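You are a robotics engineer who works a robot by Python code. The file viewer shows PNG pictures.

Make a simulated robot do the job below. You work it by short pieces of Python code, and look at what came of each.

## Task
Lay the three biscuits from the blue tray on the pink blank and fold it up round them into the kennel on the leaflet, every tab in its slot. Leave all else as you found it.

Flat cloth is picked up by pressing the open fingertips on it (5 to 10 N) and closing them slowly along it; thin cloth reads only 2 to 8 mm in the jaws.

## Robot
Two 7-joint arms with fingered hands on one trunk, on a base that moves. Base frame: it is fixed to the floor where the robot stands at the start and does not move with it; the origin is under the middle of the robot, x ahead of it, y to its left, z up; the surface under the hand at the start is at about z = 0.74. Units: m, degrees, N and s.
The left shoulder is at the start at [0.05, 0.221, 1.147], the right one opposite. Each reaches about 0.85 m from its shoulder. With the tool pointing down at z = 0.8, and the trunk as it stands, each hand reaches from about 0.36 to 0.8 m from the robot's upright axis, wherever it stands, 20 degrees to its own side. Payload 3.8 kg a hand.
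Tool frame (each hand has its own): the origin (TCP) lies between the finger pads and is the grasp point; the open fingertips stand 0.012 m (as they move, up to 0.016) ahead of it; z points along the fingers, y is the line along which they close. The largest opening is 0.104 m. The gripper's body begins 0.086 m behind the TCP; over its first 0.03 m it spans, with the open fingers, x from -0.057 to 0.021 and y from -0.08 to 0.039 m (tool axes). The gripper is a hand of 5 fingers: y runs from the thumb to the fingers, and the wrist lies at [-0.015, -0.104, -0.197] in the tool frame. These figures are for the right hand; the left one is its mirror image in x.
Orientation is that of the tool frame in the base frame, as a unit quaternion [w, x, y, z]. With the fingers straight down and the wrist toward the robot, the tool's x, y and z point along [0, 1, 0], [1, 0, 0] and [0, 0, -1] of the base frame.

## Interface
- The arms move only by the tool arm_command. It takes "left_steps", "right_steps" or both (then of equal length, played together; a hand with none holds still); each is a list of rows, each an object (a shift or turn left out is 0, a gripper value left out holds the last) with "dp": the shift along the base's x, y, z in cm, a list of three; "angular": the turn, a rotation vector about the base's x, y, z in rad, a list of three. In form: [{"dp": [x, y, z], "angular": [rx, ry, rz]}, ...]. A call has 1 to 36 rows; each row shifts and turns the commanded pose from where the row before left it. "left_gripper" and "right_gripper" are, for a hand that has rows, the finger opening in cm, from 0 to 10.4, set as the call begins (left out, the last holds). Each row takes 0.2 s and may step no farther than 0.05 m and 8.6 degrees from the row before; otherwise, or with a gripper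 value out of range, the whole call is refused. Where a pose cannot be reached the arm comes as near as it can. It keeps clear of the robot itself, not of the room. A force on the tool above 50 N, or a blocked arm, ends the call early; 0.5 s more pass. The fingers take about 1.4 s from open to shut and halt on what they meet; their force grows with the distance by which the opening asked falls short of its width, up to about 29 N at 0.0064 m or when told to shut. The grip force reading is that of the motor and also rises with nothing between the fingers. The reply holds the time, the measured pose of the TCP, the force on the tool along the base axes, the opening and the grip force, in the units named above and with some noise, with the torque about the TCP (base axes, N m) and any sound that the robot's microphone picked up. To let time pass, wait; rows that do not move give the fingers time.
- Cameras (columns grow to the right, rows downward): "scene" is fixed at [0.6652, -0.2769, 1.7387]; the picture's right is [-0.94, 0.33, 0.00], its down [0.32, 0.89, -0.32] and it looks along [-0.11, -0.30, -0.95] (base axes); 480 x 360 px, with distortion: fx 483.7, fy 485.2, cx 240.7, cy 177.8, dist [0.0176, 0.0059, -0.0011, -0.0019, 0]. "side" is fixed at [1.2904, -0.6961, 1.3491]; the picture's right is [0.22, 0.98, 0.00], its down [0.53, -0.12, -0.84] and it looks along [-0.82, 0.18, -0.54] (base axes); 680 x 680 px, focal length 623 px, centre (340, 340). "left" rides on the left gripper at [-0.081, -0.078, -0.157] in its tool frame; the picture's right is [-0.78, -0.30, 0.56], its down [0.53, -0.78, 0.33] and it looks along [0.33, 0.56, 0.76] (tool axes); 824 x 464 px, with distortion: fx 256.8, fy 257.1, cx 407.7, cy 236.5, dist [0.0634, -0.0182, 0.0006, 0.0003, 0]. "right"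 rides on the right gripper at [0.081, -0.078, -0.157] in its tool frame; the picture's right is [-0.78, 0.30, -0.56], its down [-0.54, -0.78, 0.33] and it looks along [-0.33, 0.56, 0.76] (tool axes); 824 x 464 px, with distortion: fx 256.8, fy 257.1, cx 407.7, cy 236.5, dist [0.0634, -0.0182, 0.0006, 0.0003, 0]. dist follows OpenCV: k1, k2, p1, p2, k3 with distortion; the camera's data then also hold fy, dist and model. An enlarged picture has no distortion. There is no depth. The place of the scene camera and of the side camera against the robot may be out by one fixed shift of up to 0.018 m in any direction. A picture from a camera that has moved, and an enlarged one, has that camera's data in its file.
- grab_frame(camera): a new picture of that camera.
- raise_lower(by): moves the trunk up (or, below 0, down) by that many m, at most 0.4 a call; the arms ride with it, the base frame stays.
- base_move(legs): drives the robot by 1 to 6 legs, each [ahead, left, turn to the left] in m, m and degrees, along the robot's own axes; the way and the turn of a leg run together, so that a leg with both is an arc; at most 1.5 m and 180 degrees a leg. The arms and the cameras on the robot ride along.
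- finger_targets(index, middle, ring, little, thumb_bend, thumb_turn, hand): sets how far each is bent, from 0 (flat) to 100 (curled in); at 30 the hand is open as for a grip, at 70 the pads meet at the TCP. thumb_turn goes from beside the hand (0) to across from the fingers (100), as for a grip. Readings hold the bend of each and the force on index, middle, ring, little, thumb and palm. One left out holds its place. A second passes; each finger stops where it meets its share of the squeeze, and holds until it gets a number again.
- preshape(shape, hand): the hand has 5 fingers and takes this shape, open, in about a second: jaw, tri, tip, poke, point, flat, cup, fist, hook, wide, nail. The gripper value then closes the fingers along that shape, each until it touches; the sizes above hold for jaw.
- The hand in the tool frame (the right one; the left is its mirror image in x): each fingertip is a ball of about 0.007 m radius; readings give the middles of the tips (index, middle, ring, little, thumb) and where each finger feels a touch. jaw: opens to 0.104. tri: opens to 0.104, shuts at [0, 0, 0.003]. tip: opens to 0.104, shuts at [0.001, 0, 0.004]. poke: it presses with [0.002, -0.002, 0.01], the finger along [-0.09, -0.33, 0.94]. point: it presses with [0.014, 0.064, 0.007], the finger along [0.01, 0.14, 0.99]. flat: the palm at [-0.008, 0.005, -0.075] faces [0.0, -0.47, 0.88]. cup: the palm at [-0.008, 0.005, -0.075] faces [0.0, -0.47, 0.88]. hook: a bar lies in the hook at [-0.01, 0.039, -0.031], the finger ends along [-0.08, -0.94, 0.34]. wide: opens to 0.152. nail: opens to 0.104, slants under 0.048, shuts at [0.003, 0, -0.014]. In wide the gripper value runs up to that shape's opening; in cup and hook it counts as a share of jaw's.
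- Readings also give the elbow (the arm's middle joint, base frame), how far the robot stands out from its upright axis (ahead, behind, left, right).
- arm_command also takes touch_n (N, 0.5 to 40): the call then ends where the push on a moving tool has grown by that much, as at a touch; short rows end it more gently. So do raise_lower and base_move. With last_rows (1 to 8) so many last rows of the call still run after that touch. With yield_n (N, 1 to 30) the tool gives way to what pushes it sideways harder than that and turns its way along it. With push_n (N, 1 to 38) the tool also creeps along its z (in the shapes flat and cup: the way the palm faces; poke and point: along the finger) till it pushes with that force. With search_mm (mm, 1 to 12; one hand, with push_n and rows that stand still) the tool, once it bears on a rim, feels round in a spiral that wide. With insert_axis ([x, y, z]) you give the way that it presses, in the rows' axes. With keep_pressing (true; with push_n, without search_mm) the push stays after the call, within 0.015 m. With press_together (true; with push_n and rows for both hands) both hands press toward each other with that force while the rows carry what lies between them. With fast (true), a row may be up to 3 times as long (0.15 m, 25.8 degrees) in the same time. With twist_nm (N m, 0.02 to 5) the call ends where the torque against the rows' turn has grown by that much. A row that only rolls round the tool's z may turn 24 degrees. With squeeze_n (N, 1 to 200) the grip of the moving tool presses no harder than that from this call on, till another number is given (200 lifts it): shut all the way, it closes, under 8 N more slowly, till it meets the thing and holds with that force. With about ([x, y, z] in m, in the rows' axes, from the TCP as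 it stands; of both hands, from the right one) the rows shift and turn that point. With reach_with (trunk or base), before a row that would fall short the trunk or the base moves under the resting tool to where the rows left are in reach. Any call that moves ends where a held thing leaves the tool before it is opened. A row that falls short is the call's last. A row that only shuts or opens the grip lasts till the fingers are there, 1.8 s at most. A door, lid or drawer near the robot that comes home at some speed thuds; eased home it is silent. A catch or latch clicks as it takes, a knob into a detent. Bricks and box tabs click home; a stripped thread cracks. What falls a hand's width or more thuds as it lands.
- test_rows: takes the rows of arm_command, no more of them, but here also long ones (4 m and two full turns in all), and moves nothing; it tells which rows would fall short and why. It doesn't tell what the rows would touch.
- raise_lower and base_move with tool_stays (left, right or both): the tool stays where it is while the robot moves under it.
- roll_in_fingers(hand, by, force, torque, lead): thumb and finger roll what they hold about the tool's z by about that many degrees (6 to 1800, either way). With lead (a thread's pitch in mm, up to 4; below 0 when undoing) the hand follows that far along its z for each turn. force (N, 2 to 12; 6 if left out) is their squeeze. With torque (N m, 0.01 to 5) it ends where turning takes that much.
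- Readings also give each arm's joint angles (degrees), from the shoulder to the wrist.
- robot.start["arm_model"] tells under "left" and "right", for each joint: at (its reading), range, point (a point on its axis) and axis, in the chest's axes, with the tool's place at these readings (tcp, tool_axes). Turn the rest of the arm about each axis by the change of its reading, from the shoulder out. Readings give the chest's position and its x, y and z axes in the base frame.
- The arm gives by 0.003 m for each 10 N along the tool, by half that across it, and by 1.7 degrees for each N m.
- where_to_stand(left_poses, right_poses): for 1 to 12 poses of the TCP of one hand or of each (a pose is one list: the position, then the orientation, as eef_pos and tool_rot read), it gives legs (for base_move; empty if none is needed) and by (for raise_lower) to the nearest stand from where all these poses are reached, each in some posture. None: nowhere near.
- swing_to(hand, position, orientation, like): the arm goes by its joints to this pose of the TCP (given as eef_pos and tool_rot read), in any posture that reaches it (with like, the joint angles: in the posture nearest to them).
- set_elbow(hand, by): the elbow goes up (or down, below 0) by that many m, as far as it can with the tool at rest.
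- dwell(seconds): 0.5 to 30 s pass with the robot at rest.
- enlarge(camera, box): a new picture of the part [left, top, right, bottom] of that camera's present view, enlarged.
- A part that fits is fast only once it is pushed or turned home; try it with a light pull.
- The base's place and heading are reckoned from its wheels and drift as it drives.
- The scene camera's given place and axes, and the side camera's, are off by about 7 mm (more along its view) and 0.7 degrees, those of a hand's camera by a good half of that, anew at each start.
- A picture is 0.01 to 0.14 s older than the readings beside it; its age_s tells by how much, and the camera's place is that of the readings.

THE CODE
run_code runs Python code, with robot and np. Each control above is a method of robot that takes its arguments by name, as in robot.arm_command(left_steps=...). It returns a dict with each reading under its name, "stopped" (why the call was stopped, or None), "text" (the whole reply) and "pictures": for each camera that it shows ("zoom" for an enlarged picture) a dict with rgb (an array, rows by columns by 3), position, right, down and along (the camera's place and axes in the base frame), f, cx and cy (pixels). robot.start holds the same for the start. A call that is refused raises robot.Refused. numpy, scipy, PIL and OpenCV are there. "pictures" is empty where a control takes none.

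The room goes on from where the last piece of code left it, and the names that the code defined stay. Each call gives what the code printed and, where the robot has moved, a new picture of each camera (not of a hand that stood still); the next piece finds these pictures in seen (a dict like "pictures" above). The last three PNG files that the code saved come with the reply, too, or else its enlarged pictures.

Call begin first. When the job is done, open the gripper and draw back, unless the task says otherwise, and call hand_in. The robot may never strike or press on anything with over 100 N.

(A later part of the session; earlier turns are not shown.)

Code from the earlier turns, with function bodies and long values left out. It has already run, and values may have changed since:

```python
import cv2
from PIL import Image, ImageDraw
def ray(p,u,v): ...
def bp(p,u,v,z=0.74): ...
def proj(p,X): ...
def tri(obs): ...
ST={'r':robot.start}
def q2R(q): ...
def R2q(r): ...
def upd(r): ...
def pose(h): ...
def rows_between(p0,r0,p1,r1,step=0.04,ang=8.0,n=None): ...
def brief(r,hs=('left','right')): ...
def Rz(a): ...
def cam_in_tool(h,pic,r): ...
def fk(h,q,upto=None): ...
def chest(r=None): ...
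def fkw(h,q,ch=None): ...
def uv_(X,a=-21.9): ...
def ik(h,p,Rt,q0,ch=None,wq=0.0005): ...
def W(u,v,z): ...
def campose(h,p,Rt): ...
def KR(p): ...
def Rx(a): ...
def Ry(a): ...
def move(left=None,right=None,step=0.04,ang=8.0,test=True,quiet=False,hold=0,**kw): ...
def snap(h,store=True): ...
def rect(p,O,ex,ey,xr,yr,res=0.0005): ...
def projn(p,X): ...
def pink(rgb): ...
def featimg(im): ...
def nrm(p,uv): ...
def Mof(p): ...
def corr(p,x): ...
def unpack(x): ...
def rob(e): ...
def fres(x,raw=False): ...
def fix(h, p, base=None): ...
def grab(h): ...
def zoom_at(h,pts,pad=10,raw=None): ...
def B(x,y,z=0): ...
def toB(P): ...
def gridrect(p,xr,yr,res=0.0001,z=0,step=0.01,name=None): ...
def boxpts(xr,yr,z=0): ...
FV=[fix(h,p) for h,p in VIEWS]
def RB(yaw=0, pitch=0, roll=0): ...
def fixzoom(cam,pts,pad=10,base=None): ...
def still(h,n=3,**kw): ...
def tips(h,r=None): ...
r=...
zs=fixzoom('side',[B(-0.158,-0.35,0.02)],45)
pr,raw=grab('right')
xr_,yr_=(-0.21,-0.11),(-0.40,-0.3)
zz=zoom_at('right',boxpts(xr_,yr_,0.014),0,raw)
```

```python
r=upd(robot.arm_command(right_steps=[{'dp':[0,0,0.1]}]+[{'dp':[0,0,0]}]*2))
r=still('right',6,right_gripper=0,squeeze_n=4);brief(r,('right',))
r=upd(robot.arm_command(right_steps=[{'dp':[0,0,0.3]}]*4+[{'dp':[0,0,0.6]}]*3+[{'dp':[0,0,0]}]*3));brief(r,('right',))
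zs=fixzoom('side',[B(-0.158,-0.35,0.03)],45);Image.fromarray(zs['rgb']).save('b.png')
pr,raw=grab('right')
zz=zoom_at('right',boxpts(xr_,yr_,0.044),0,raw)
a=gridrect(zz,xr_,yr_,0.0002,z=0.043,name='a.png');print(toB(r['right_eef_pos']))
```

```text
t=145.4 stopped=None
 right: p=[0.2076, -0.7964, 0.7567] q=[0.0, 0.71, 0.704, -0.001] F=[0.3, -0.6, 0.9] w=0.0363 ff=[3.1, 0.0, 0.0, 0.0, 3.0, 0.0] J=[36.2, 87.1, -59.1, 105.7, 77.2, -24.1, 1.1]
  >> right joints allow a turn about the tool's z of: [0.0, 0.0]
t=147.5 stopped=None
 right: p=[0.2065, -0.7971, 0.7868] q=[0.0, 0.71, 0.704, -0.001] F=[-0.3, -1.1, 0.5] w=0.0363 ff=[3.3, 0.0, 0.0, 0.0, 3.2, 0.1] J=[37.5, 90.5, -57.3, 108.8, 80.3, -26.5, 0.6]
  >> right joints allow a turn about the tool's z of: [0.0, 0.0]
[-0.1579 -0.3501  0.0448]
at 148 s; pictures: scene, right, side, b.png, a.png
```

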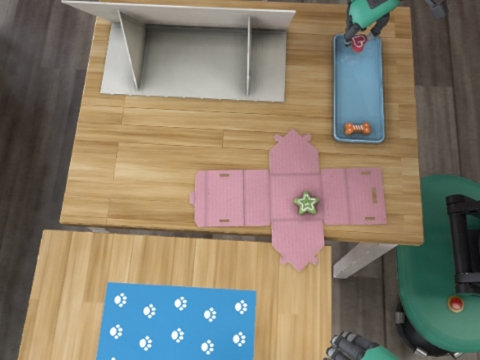

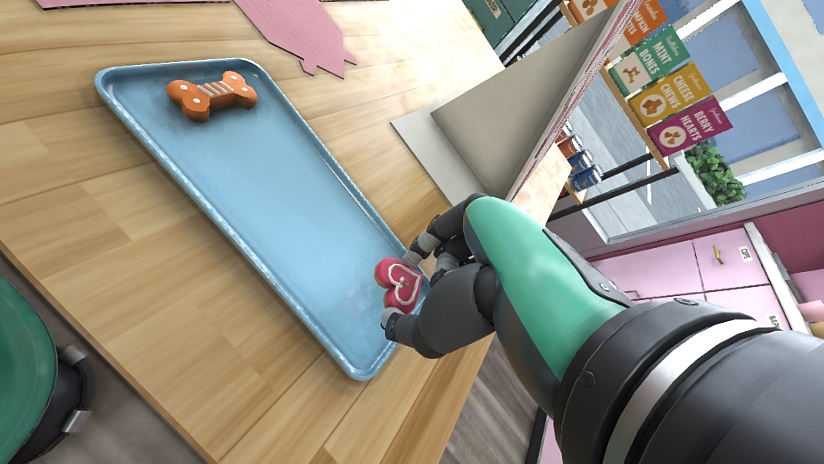

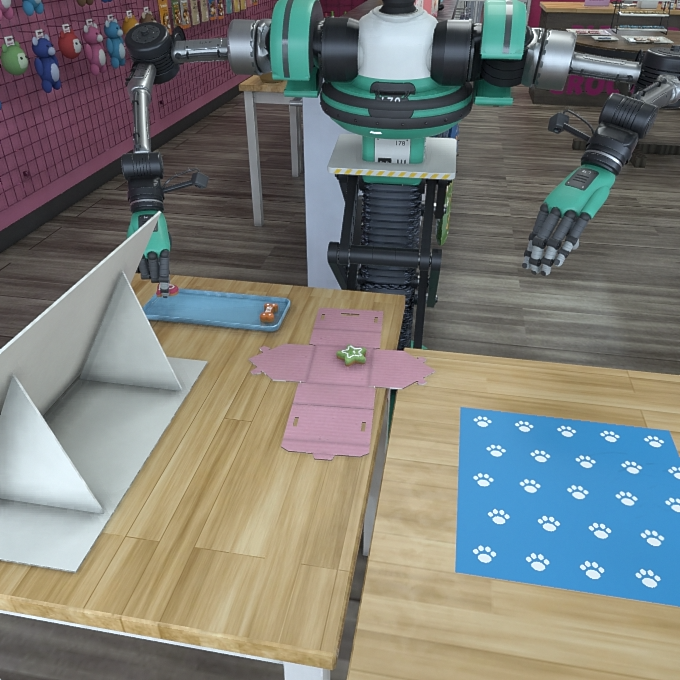

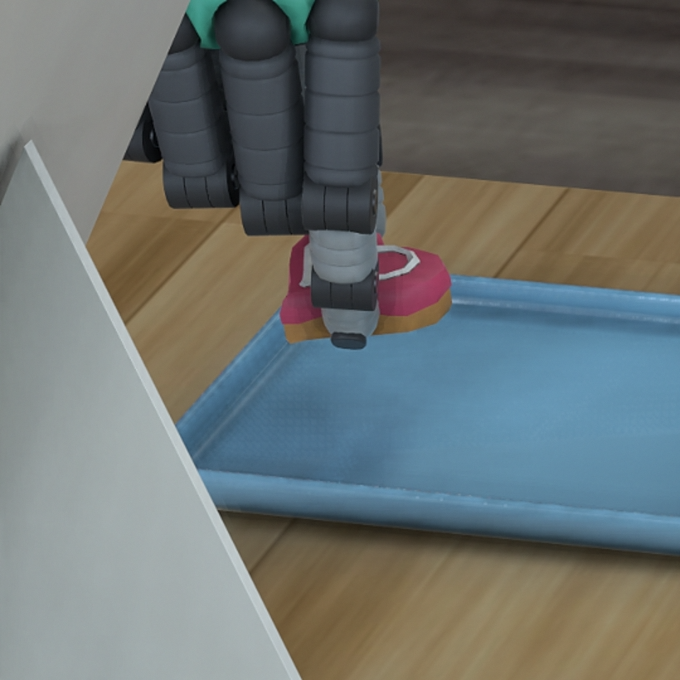

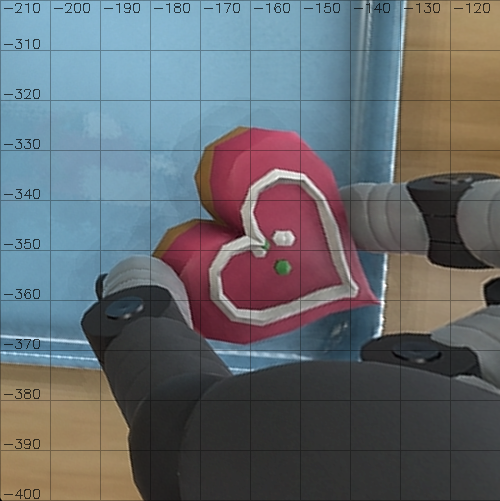

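```python
r=move(right=(B(-0.12,-0.15,0.05),RB(35)),step=0.02)
r=move(right=(B(0.029,0.023,0.05),RB(68)),step=0.02,hold=1)
r=move(right=(B(0.029,0.023,0.022),RB(68)),step=0.005,hold=1)
r=move(right=(B(0.029,0.023,0.009),RB(68)),step=0.001,touch_n=1.8,hold=1);print(toB(r['right_eef_pos']))
```

```text
t=150.3 stopped=None
 right: p=[0.3055, -0.6176, 0.7925] q=[0.0, 0.599, 0.801, 0.002] F=[0.6, -0.5, 0.3] w=0.0346 ff=[3.2, 0.0, 0.1, 0.1, 3.1, 0.1] J=[44.5, 63.0, -55.6, 113.5, 58.2, -48.0, 9.6]
  >> right joints allow a turn about the tool's z of: [100.0, -180.0]
t=153.3 stopped=None
 right: p=[0.5023, -0.5049, 0.7918] q=[-0.001, 0.348, 0.938, 0.001] F=[0.7, 0.1, -0.1] w=0.0346 ff=[3.6, 0.0, 0.0, 0.1, 3.3, 0.0] J=[68.8, 13.4, -60.7, 52.2, 80.2, -60.2, -45.7]
  >> right joints allow a turn about the tool's z of: [130.0, -20.0]
t=155.0 stopped=None
 right: p=[0.5024, -0.5008, 0.7646] q=[-0.001, 0.343, 0.939, 0.0] F=[0.3, 0.3, 0.4] w=0.035 ff=[3.5, 0.0, 0.0, 0.1, 3.5, 0.0] J=[67.2, 11.1, -60.5, 47.8, 80.3, -58.2, -49.5]
  >> right joints allow a turn about the tool's z of: [130.0, -10.0]
t=158.1 stopped=stopped in row 13 (right hand): the force on the tool changed by as much as was asked; the commanded pose now lies on the row's line, as far along as the tool got
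 right: p=[0.5031, -0.5015, 0.7546] q=[0.0, 0.343, 0.939, 0.0] F=[-1.3, -0.4, 0.8] w=0.0352 ff=[3.5, 0.1, 0.1, 0.1, 3.8, 0.1] J=[66.8, 10.0, -60.2, 45.2, 80.5, -57.5, -51.5]
  >> right joints allow a turn about the tool's z of: [130.0, -10.0] | stopped in row 13 (right hand): the force on the tool changed by as much as was asked; the commanded pose now lies on the row's line, as far along as the tool got
[0.0299 0.0242 0.0126]
at 158 s; pictures: scene, right, side
```

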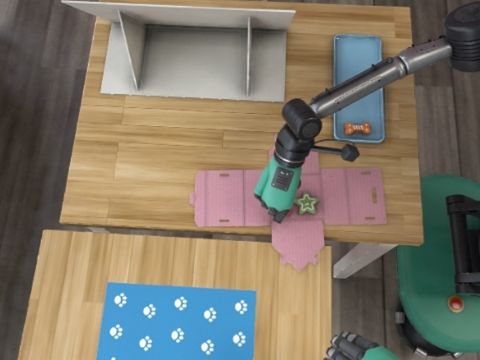

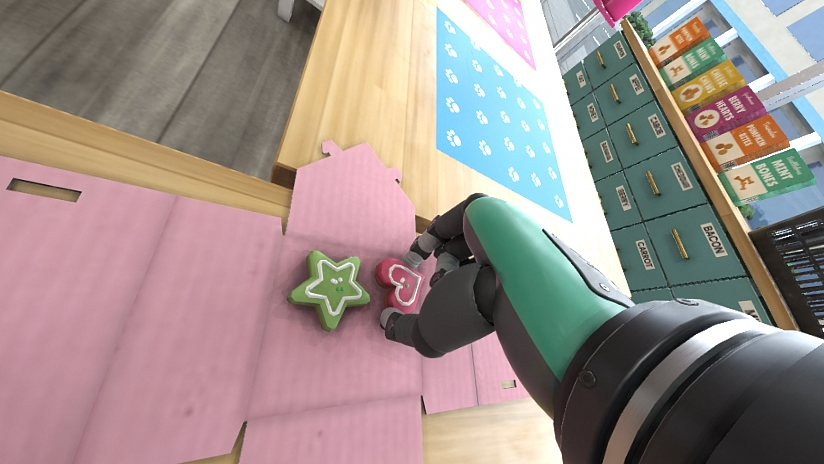

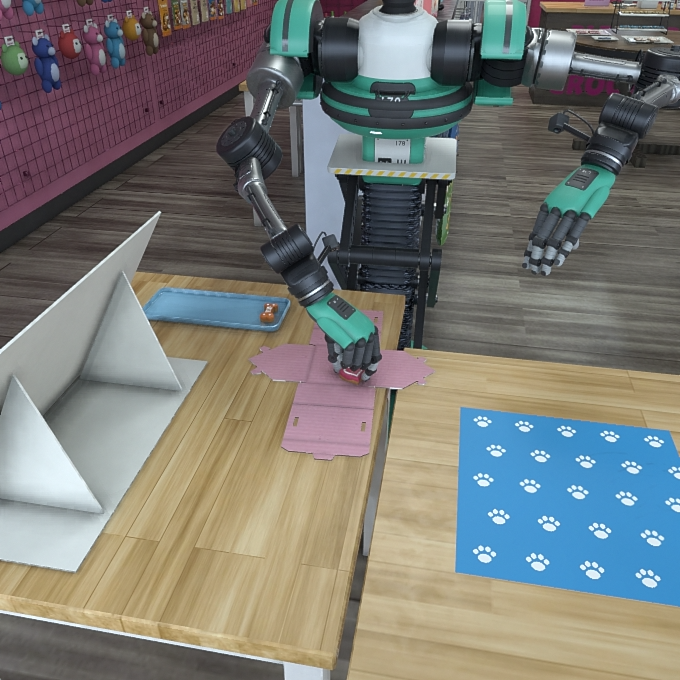

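```python
r=still('right',4,right_gripper=4.6,squeeze_n=200)
r=move(right=(B(0.029,0.023,0.06),RB(68)),step=0.01,quiet=True)
r=move(right=(B(-0.1435,-0.151,0.06),RB(0)),quiet=True,right_gripper=6.2)
r=move(right=(B(-0.1435,-0.151,0.036),RB(0)),step=0.005,hold=2)
print(toB(tips('right'))*1000)
pr,raw=grab('right')
xr_,yr_=(-0.21,-0.08),(-0.2,-0.11)
zz=zoom_at('right',boxpts(xr_,yr_,0.012),0,raw)
a=gridrect(zz,xr_,yr_,0.0002,z=0.010,name='a.png');print(toB(r['right_eef_pos']))
```

```text
t=165.3 stopped=None
 right: p=[0.2837, -0.6144, 0.7789] q=[-0.001, 0.81, 0.587, -0.002] F=[-0.4, 0.4, -0.9] w=0.0591 ff=[0.0, 0.0, 0.0, 0.0, 0.1, 0.0] J=[36.3, 60.0, -54.4, 123.1, 25.1, -65.8, 59.2]
  >> right joints allow a turn about the tool's z of: [60.0, -220.0]
[[-105.3656 -151.5795   33.5517]
 [-145.8192 -160.4958   83.7307]
 [-149.2954 -177.2979   91.9796]
 [-150.1058 -188.688    99.0067]
 [-181.1597 -152.6904   33.9537]]
[-0.1424 -0.1524  0.0369]
at 165 s; pictures: scene, right, side, a.png
```

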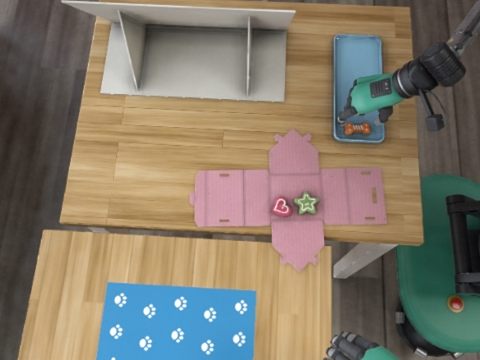

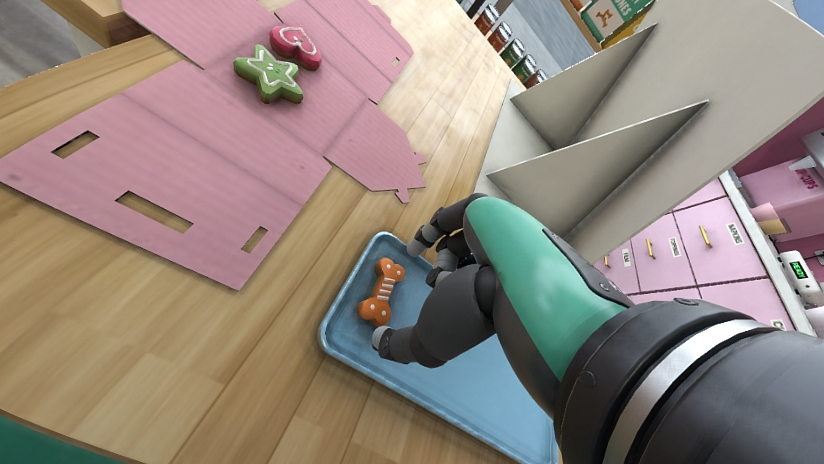

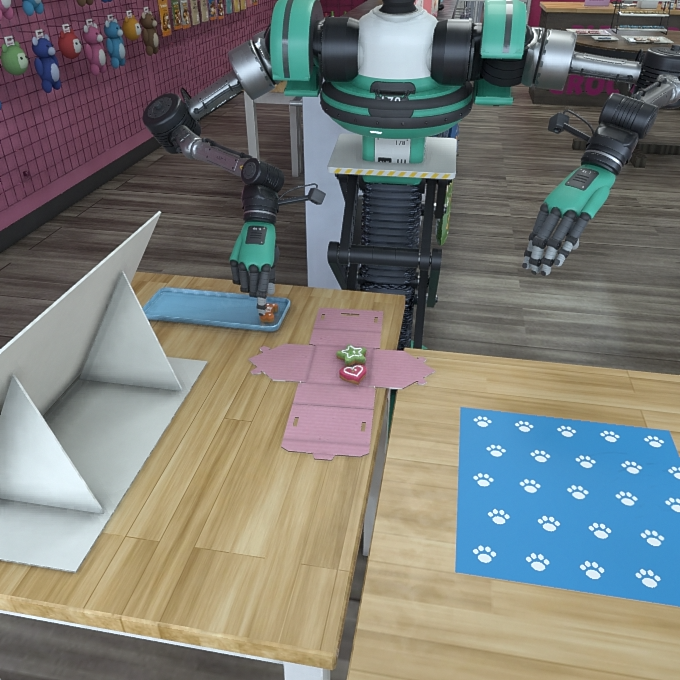

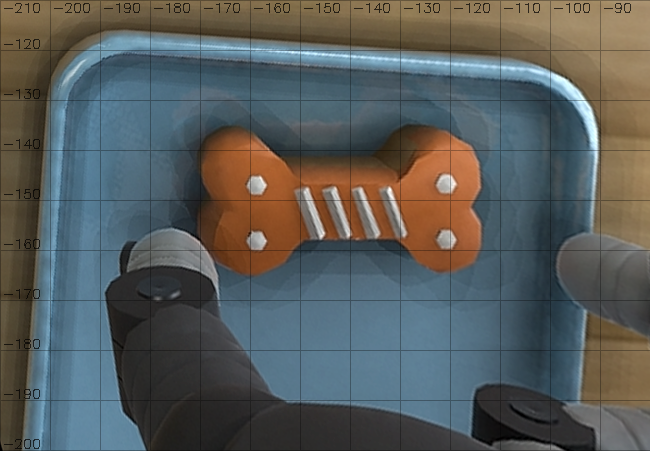

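```python
r=upd(robot.arm_command(right_steps=[{'dp':[0.025,0.08,-0.2]}]+[{'dp':[0,0,-0.2]}]*9+[{'dp':[0,0,-0.1]}]*2+[{'dp':[0,0,0]}],touch_n=2.5));brief(r,('right',))
print(toB(tips('right'))*1000)
if toB(r['right_eef_pos'])[2]<0.0185:
    r=still('right',6,right_gripper=0,squeeze_n=4);brief(r,('right',))
zs=fixzoom('side',[B(-0.143,-0.15,0.02)],45);Image.fromarray(zs['rgb']).save('b.png')
```

```text
t=168.1 stopped=None
 right: p=[0.2836, -0.6142, 0.7569] q=[-0.002, 0.81, 0.587, -0.002] F=[-0.7, -0.4, 0.4] w=0.0591 ff=[0.0, 0.0, 0.0, 0.0, 0.0, 0.0] J=[34.7, 58.5, -55.4, 120.4, 22.4, -63.6, 59.6]
  >> right joints allow a turn about the tool's z of: [70.0, -220.0]
[[-105.5293 -151.4176   11.4923]
 [-145.9013 -160.3922   61.7267]
 [-149.3642 -177.204    69.9616]
 [-150.1632 -188.6022   76.9767]
 [-181.3226 -152.5288   12.0162]]
t=169.9 stopped=None
 right: p=[0.2835, -0.6144, 0.7569] q=[-0.002, 0.81, 0.587, -0.002] F=[1.1, -0.1, 0.0] w=0.0487 ff=[3.8, 0.0, 0.0, 0.0, 3.8, 0.0] J=[34.7, 58.5, -55.4, 120.4, 22.4, -63.6, 59.6]
  >> right joints allow a turn about the tool's z of: [70.0, -220.0]
at 170 s; pictures: scene, right, side, b.png
```

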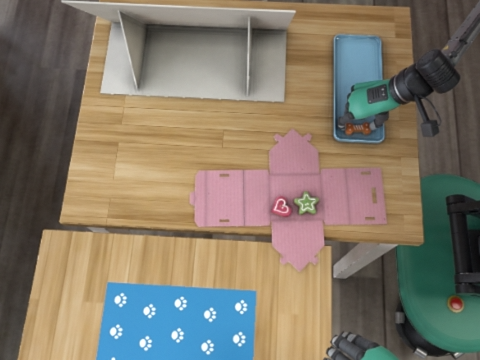

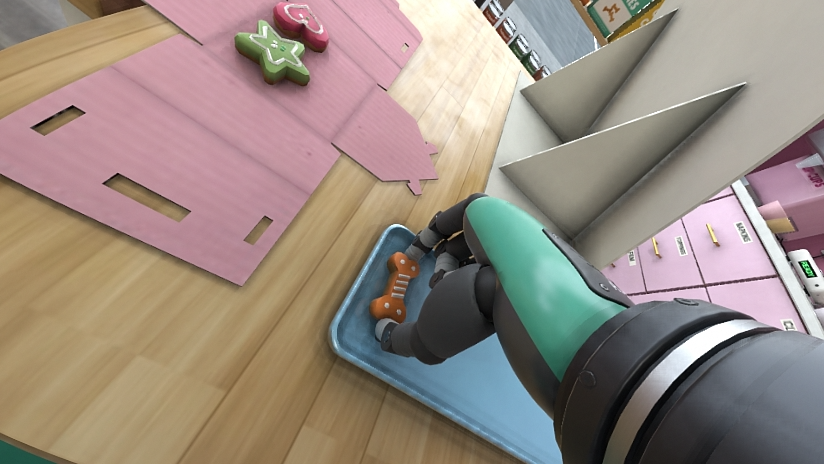

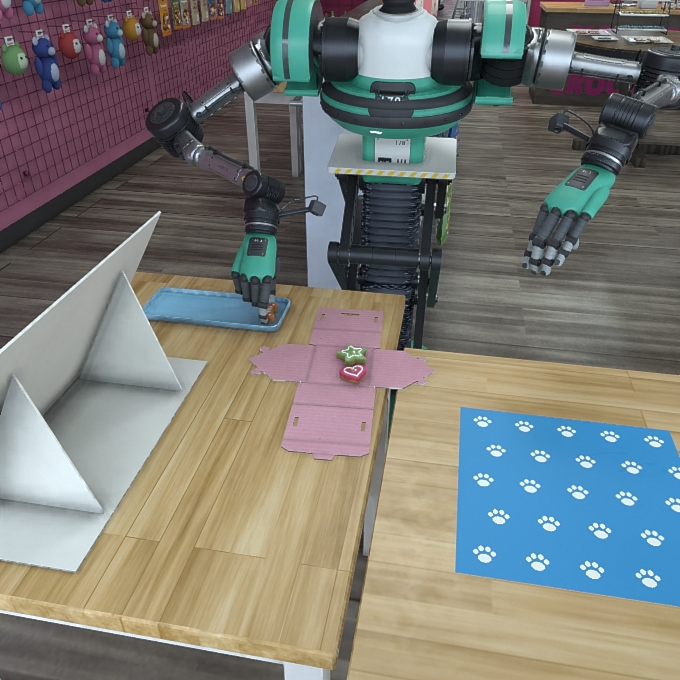

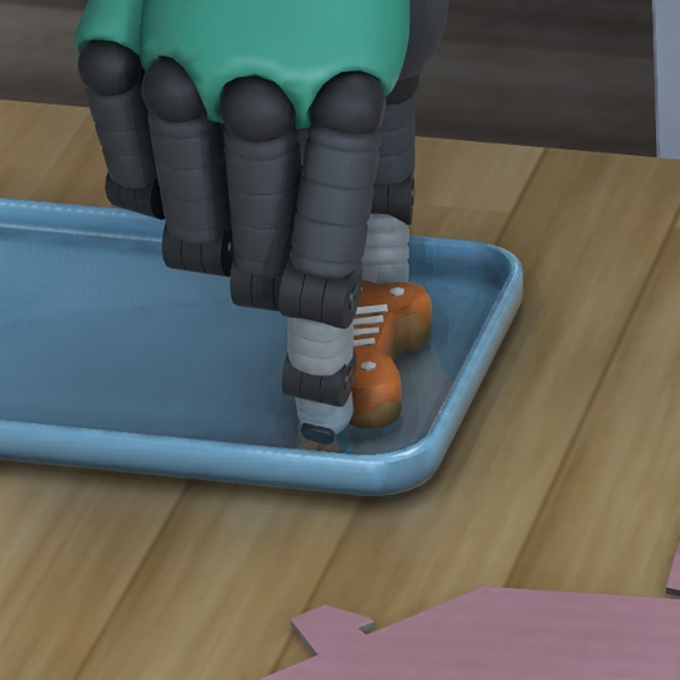

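```python
r=upd(robot.arm_command(right_steps=[{'dp':[0,0,0.3]}]*4+[{'dp':[0,0,0.6]}]*3+[{'dp':[0,0,0]}]*2));brief(r,('right',))
assert r['stopped'] is None and r['right_grip_width']>0.04
r=move(right=(B(0.0,-0.028,0.045),RB(0)),step=0.02,hold=1)
assert r['stopped'] is None and r['right_grip_width']>0.04
r=move(right=(B(0.0,-0.028,0.022),RB(0)),step=0.005,hold=1)
r=move(right=(B(0.0,-0.028,0.009),RB(0)),step=0.001,touch_n=1.8,hold=1);print(toB(r['right_eef_pos']))
```

```text
t=171.8 stopped=None
 right: p=[0.2825, -0.6151, 0.7864] q=[-0.001, 0.81, 0.587, -0.002] F=[0.1, -0.7, -0.3] w=0.0487 ff=[3.9, 0.1, 0.0, 0.0, 3.9, 0.0] J=[37.8, 60.8, -54.7, 124.2, 26.4, -66.7, 59.4]
  >> right joints allow a turn about the tool's z of: [60.0, -220.0]
t=174.4 stopped=None
 right: p=[0.4577, -0.5408, 0.7868] q=[0.003, 0.813, 0.582, 0.0] F=[0.5, 0.6, -0.8] w=0.0487 ff=[3.8, 0.0, 0.0, 0.0, 3.9, 0.0] J=[55.4, 24.0, -59.9, 87.3, 22.5, -71.4, 51.7]
  >> right joints allow a turn about the tool's z of: [90.0, -110.0]
t=175.8 stopped=None
 right: p=[0.4596, -0.5409, 0.7652] q=[-0.002, 0.81, 0.587, 0.004] F=[-0.7, 0.0, -0.4] w=0.0487 ff=[3.8, 0.1, 0.0, 0.0, 3.8, 0.1] J=[53.8, 23.4, -60.4, 84.7, 21.5, -67.8, 51.5]
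  >> right joints allow a turn about the tool's z of: [90.0, -100.0]
t=179.3 stopped=stopped in row 15 (right hand): the force on the tool changed by as much as was asked; the commanded pose now lies on the row's line, as far along as the tool got
 right: p=[0.4596, -0.5422, 0.7547] q=[-0.001, 0.81, 0.587, -0.002] F=[0.6, 0.8, 1.1] w=0.0484 ff=[4.4, 0.0, 0.1, 0.0, 4.0, 0.0] J=[53.4, 22.8, -60.8, 83.2, 20.9, -67.2, 51.3]
  >> right joints allow a turn about the tool's z of: [90.0, -100.0] | stopped in row 15 (right hand): the force on the tool changed by as much as was asked; the commanded pose now lies on the row's line, as far along as the tool got
[ 0.0016 -0.0282  0.0127]
at 179 s; pictures: scene, right, side
```

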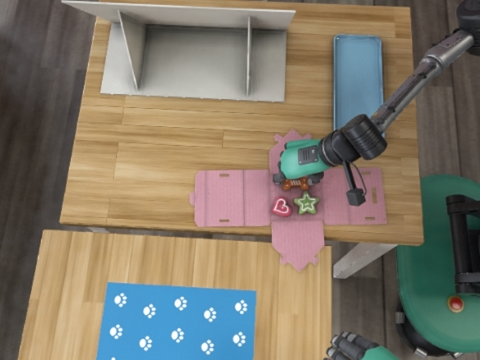

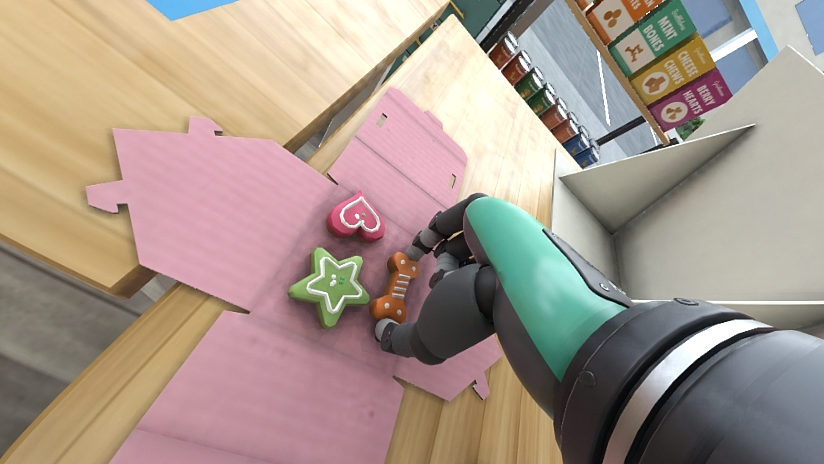

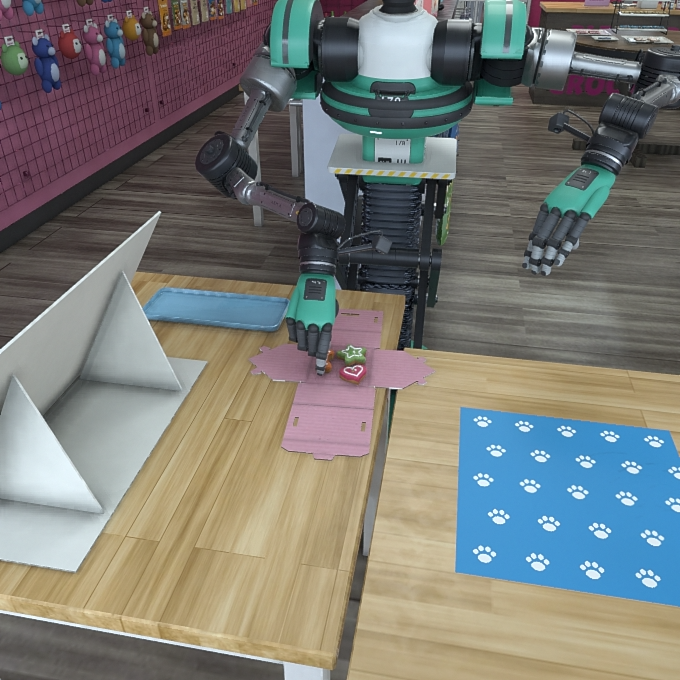

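```python
r=still('right',4,right_gripper=6.0,squeeze_n=200)
r=move(right=(B(0.0,-0.028,0.06),RB(0)),step=0.01,quiet=True)
r=move(right=(B(-0.03,-0.09,0.10),RB(70)),quiet=True)
r=upd(robot.preshape(shape='nail',hand='right'));print(r['right_bend'],r['right_fingertips'])
r=still('right',4,right_gripper=4.6);print(r['right_bend'],r['right_fingertips'])
def sidehand(h,pad=60,dz=0.03,sz=700):
    p,_=pose(h);zz=fixzoom('side',[p+[0,0,dz]],pad);return cv2.resize(zz['rgb'],(sz,sz))
ims=[sidehand('right')]
r=upd(robot.finger_targets(index=0,middle=0,ring=0,little=0,hand='right'));print(r['right_bend'],r['right_fingertips'],r['right_shape'])
ims.append(sidehand('right'))
Image.fromarray(np.hstack(ims)).save('a.png')
pr,raw=grab('right');t=tips('right')[4]
zz=zoom_at('right',[t],30,raw);Image.fromarray(zz['rgb']).save('b.png')
```

```text
[31.0, 93.0, 95.0, 97.0, 33.0, 97.0] [[0.0, 0.0569, 0.0031], [-0.0085, -0.0048, -0.0464], [-0.0247, -0.0077, -0.0552], [-0.0361, -0.0084, -0.062], [0.0001, -0.0595, 0.0021]]
[61.0, 93.0, 95.0, 97.0, 39.0, 100.0] [[0.0015, 0.0304, -0.0133], [-0.0085, -0.0048, -0.0464], [-0.025, -0.0068, -0.0549], [-0.0361, -0.0084, -0.062], [0.0011, -0.031, -0.0152]]
[33.0, 75.0, 77.0, 79.0, 39.0, 100.0] [[0.0095, 0.0613, -0.0092], [-0.0103, 0.0139, -0.0177], [-0.0277, 0.0078, -0.026], [-0.0379, 0.0018, -0.0361], [0.0011, -0.031, -0.0152]] fingers
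at 190 s; pictures: scene, right, side, a.png, b.png
```

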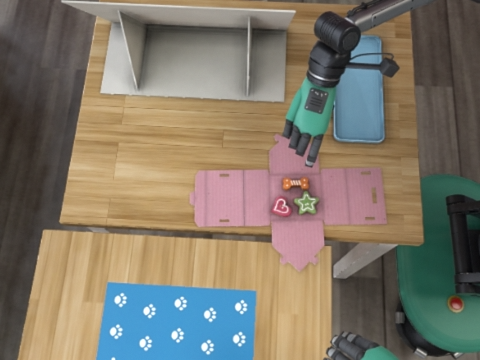

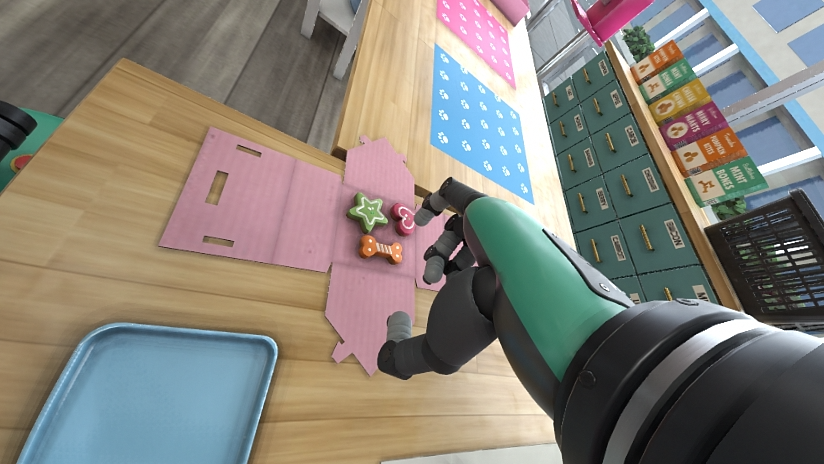

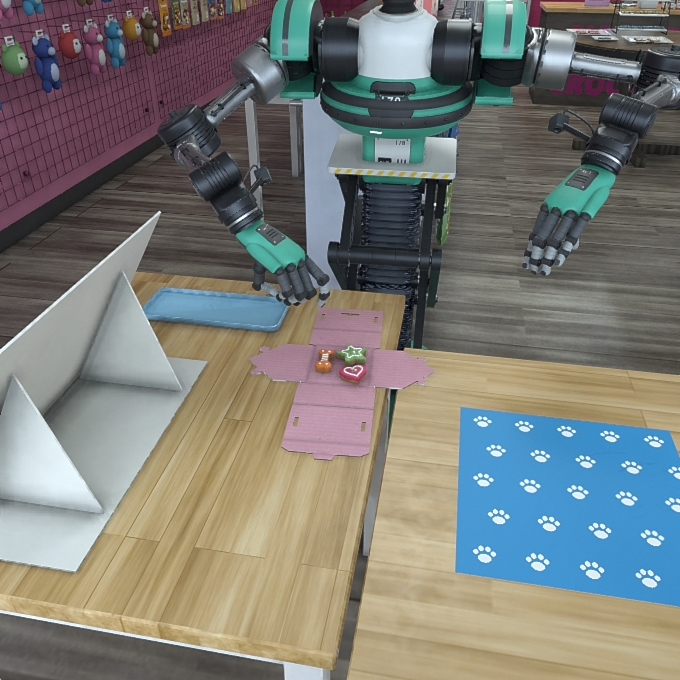

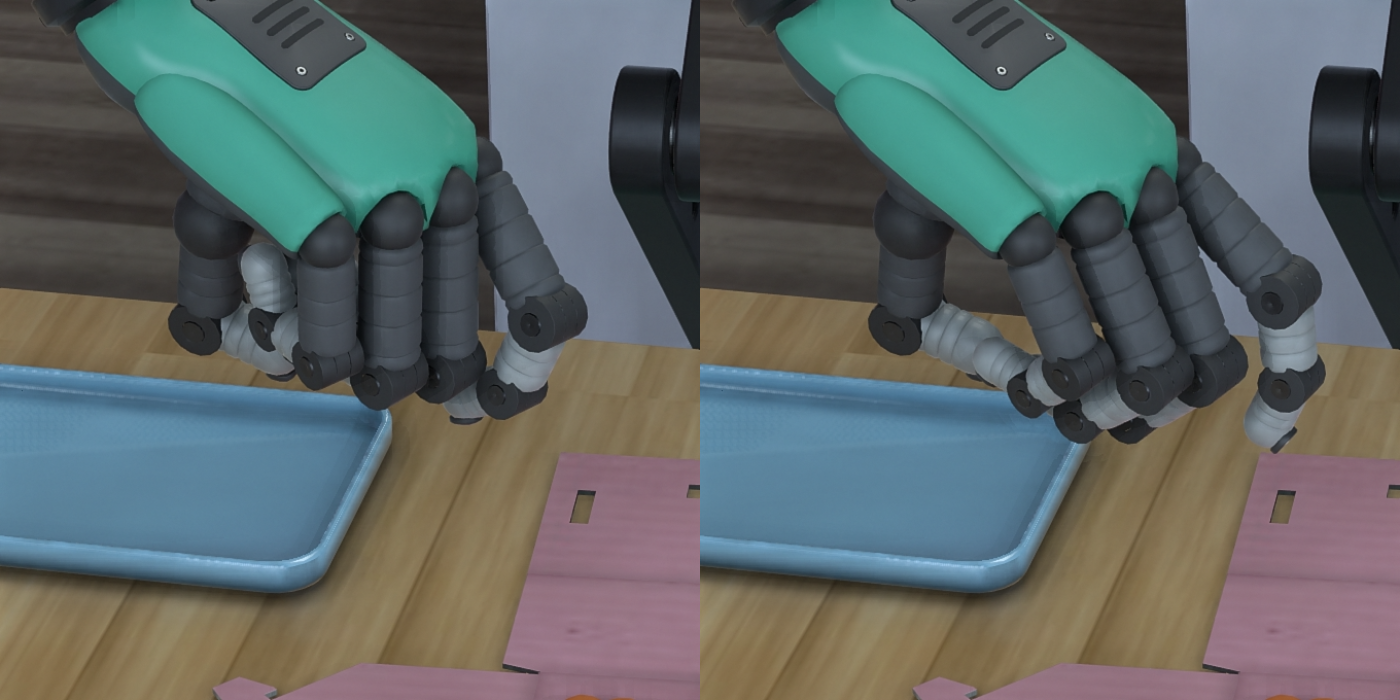

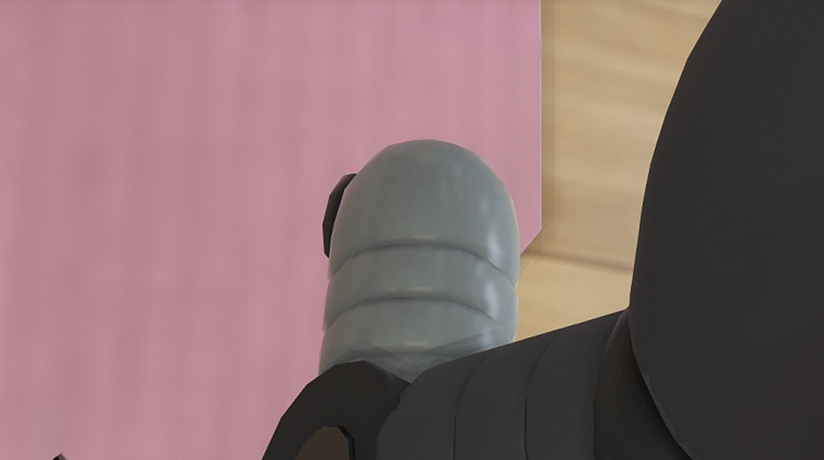

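```python
r=upd(robot.finger_targets(index=97,middle=100,ring=100,little=100,hand='right'))
r=upd(robot.dwell(seconds=2));print(r['right_bend'],r['right_fingertips'],r['right_shape'])
r=upd(robot.preshape(shape='point',hand='left'))
r=move(right=(B(-0.0,-0.06,0.22),RB(80)),quiet=True)
t=tips('right')[4]
for pl,Rl in [(B(-0.10,0.06,0.17),RB(-40,35)),(B(-0.08,0.08,0.15),RB(-45,30)),(B(-0.1,0.08,0.2),RB(-45,45))]:
    c=campose('left',pl,Rl);print(toB(c['position']),projn(c,t), ik('left',pl,Rl,ST['r']['left_joint angles']))
```

```text
[96.0, 100.0, 100.0, 100.0, 39.0, 100.0] [[0.0047, -0.0112, -0.0511], [-0.0095, -0.0076, -0.0567], [-0.0251, -0.0092, -0.0619], [-0.0356, -0.0098, -0.0674], [0.0011, -0.031, -0.0152]] fingers
[-0.2696  0.0955  0.2546] [[418.2602 138.1205]] (array([ 23.6828,  41.7828, -37.1502, 127.999 ,  20.5248, -39.1633,  24.619 ]), np.float64(2.1907736089599325e-06), np.float64(0.006995335493108764))
[-0.2403  0.1245  0.2476] [[408.4284 102.9905]] (array([ 36.1382,  50.3359, -46.1752, 120.8898,  36.9886, -33.2278,  19.4257]), np.float64(2.03922946824252e-06), np.float64(0.006601694284406775))
[-0.2746  0.1389  0.2568] [[447.739  176.8562]] (array([ 13.769 ,  42.4993, -25.0048, 128.5318,  39.0297, -25.8699,   3.9986]), np.float64(2.2609782340735496e-06), np.float64(0.00697387903081876))
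at 197 s; pictures: scene, right, left, side
```

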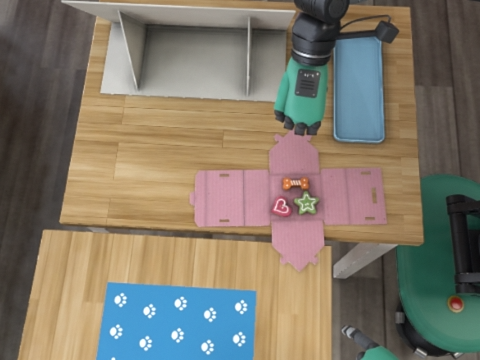

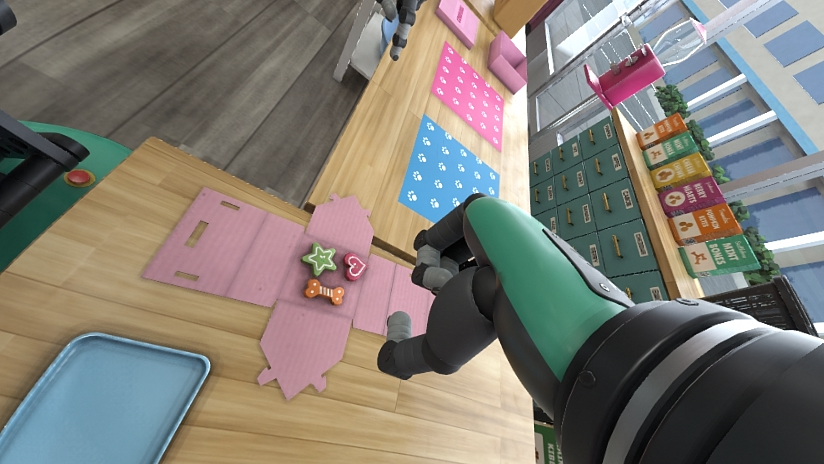

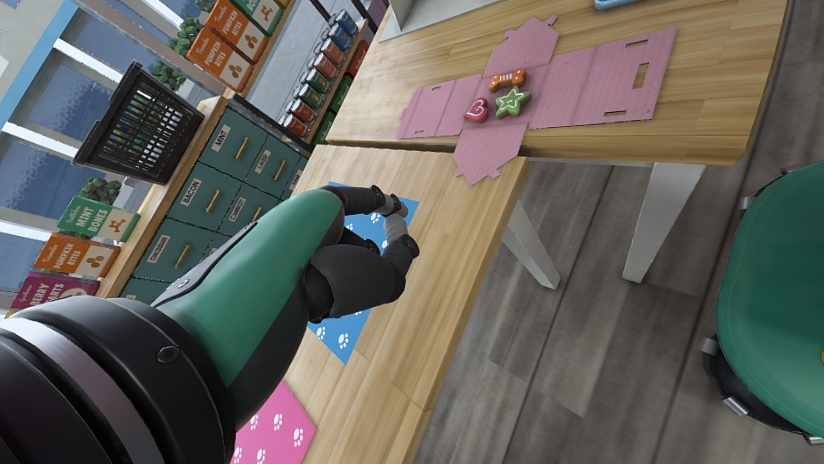

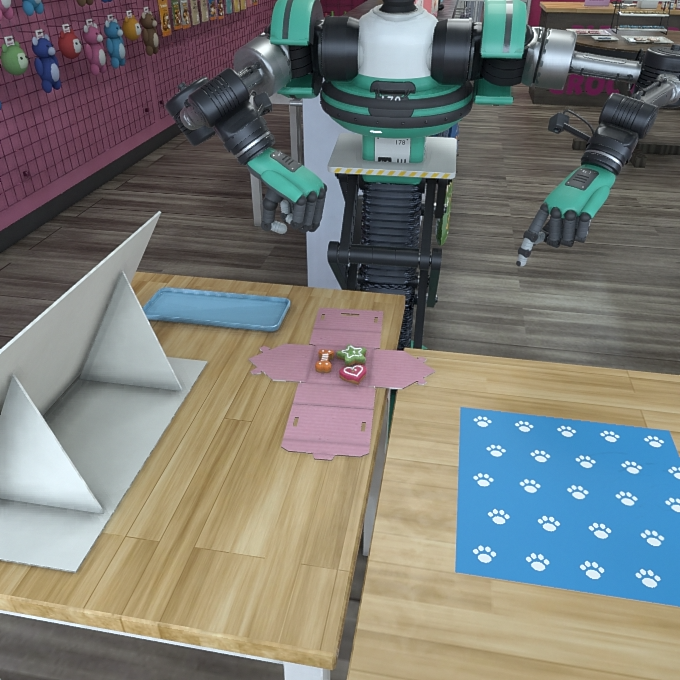

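```python
r=move(left=(B(-0.11,0.08,0.16),RB(-40,35)),right=(B(0.0,-0.06,0.23),RB(55)),hold=2)
pl,raw=grab('left');p,Rt=pose('right')
pts=[p+Rt.apply([0,y,z]) for y in(-0.08,0.06) for z in(-0.1,0.01)]
zz=zoom_at('left',pts,5,raw)
def toolrect(zz,h,yr=(-0.08,0.06),zr=(-0.1,0.01),x=0,res=0.00015):
    p,Rt=pose(h)
    im=rect(zz,p+Rt.apply([x,0,0]),Rt.apply([0,1,0]),Rt.apply([0,0,-1]),yr,(-zr[1],-zr[0]),res).copy();o=im.copy()
    for y in np.arange(np.ceil(yr[0]*100),yr[1]*100+.01)/100:
        u=int(round((y-yr[0])/res));cv2.line(o,(u,0),(u,im.shape[0]),(255,255,0),1);cv2.putText(im,f'{y*1000:.0f}',(u-12,12),0,0.45,(255,0,0),1)
    for z in np.arange(np.ceil(zr[0]*100),zr[1]*100+.01)/100:
        v=int(round((z-zr[0])/res));cv2.line(o,(0,v),(im.shape[1],v),(255,255,0),1);cv2.putText(im,f'{z*1000:.0f}',(2,v+4),0,0.45,(255,0,0),1)
    return (0.7*im+0.3*o).astype(np.uint8)
Image.fromarray(toolrect(zz,'right')).save('a.png')
print(Rt.inv().apply(pl['position']-p))
```

```text
t=199.2 stopped=None
 left: p=[0.389, -0.4057, 0.9005] q=[0.29, 0.918, 0.26, 0.082] F=[-0.3, -0.5, -0.1] w=0.0 ff=[0.0, 0.1, 0.0, 0.0, 0.0, 0.1] J=[42.4, 58.9, -59.9, 129.8, 5.5, -31.7, 55.8]
 right: p=[0.4457, -0.5735, 0.9703] q=[0.0, 0.449, 0.893, -0.002] F=[0.3, 0.2, 0.2] w=0.0294 ff=[0.0, 0.1, 0.0, 0.1, 0.0, 0.0] J=[75.7, 34.3, -53.4, 83.9, 78.9, -75.0, -17.5]
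  >> left joints allow a turn about the tool's z of: [30.0, -120.0] | right joints allow a turn about the tool's z of: [170.0, -70.0]
[ 0.3286 -0.0134 -0.0155]
at 199 s; pictures: scene, right, left, side, a.png
```

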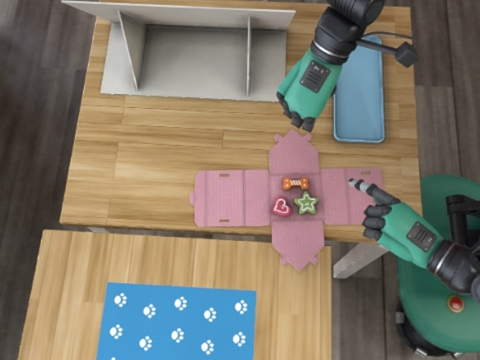

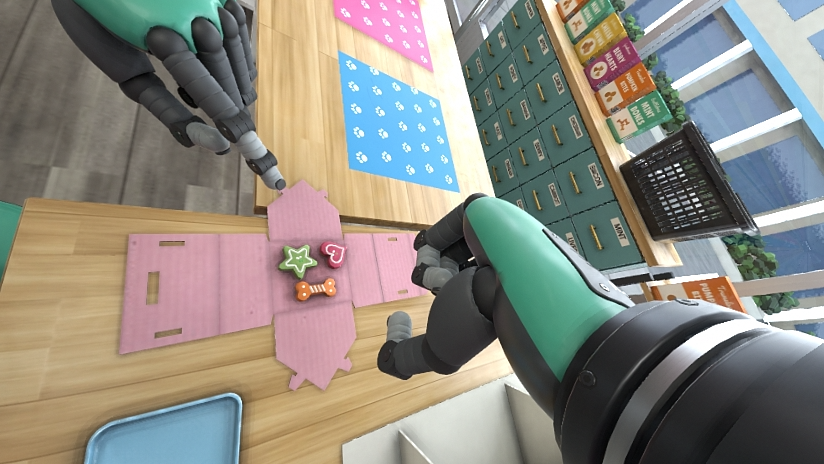

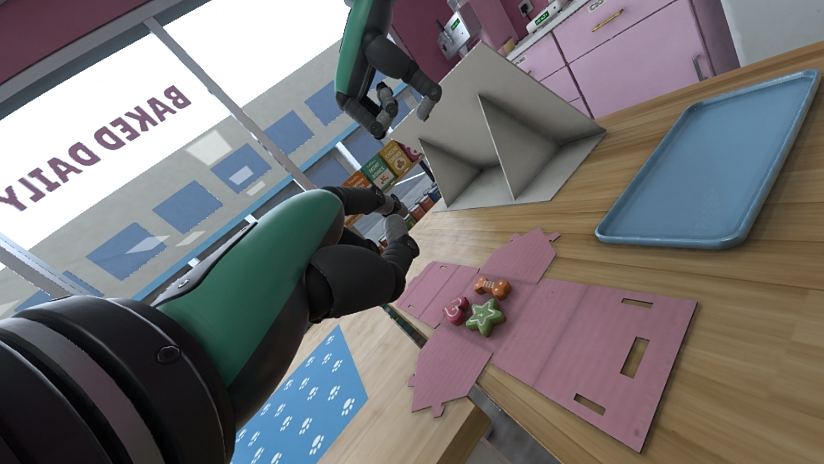

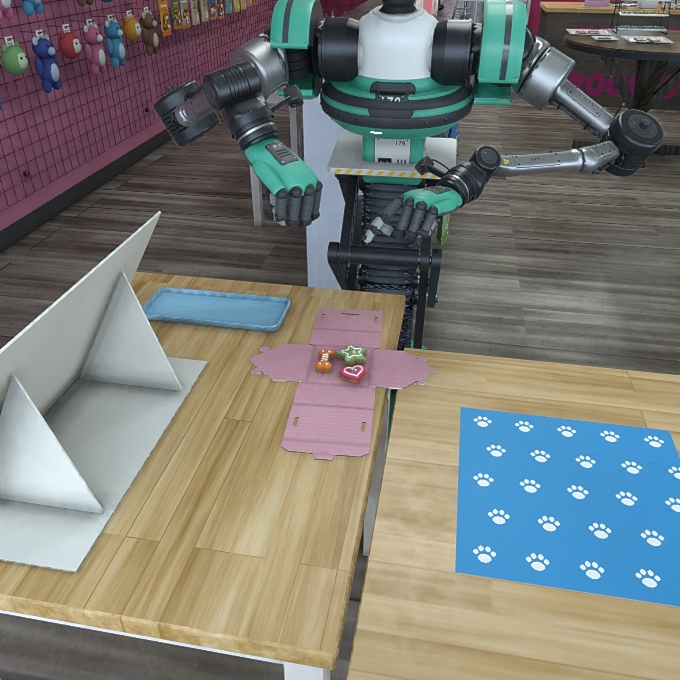

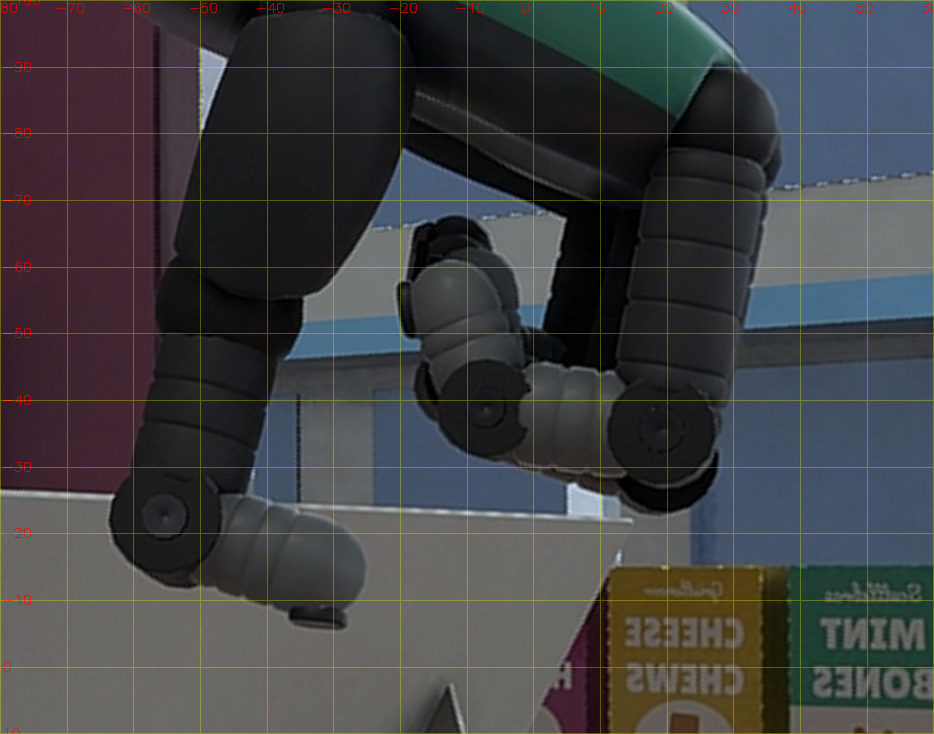

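```python
print('leaflet top corner',toB(tri([(FV[1],573,73),(FV[7],714,205),(FV[-1],810,163)])[0]), 'base corner',toB(bp(FV[1],367,241,0.743)))
PT={'left':np.array([-0.0139,0.0639,0.0002]),'right':np.array([0.0139,0.0639,0.0002])}
def at(X,Rt,off): return (np.array(X)-Rt.apply(off),Rt)
NAIL={'right':np.array([0.002,-0.028,-0.006]),'left':np.array([-0.002,-0.028,-0.006])}
r=move(right=at(B(-0.018,-0.155,0.05),RB(45),NAIL['right']),quiet=True)
print(ST['r']['left_fingertips'])
r=move(left=at(B(-0.044,-0.014,0.06),RB(-20),PT['left']),hold=1)
r=move(left=at(B(-0.044,-0.014,0.02),RB(-20),PT['left']),step=0.01,hold=1)
print(toB(tips('left'))*1000)
```

```text
leaflet top corner [ 0.4326 -0.2956  0.2616] base corner [ 0.018  -0.2236  0.001 ]
[[-0.0138, 0.0638, -0.0001], [0.0096, -0.0076, -0.0563], [0.0258, -0.0086, -0.063], [0.0369, -0.0098, -0.0667], [-0.018, 0.0313, -0.0276]]
t=202.7 stopped=None
 left: p=[0.3798, -0.4632, 0.8044] q=[0.0, 0.901, 0.434, 0.001] F=[0.2, 1.0, 0.4] w=0.0 ff=[0.1, 0.0, 0.0, 0.1, 0.0, 0.0] J=[55.6, 27.1, -68.9, 105.9, 24.6, -75.2, 53.2]
  >> left joints allow a turn about the tool's z of: [190.0, -130.0]
t=204.1 stopped=None
 left: p=[0.3782, -0.4618, 0.7606] q=[0.0, 0.901, 0.434, 0.001] F=[0.7, 0.0, 0.4] w=0.0 ff=[0.0, 0.0, 0.1, 0.0, 0.0, 0.0] J=[52.1, 26.3, -70.8, 101.8, 20.5, -70.1, 53.9]
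  >> left joints allow a turn about the tool's z of: [150.0, -80.0]
[[ -45.9357  -12.6063   18.7305]
 [-105.0171   33.8388   74.9106]
 [-100.3955   49.3856   81.6389]
 [ -97.7111   60.2162   85.3578]
 [ -77.9377   -5.4137   46.1947]]
at 204 s; pictures: scene, right, left, side
```

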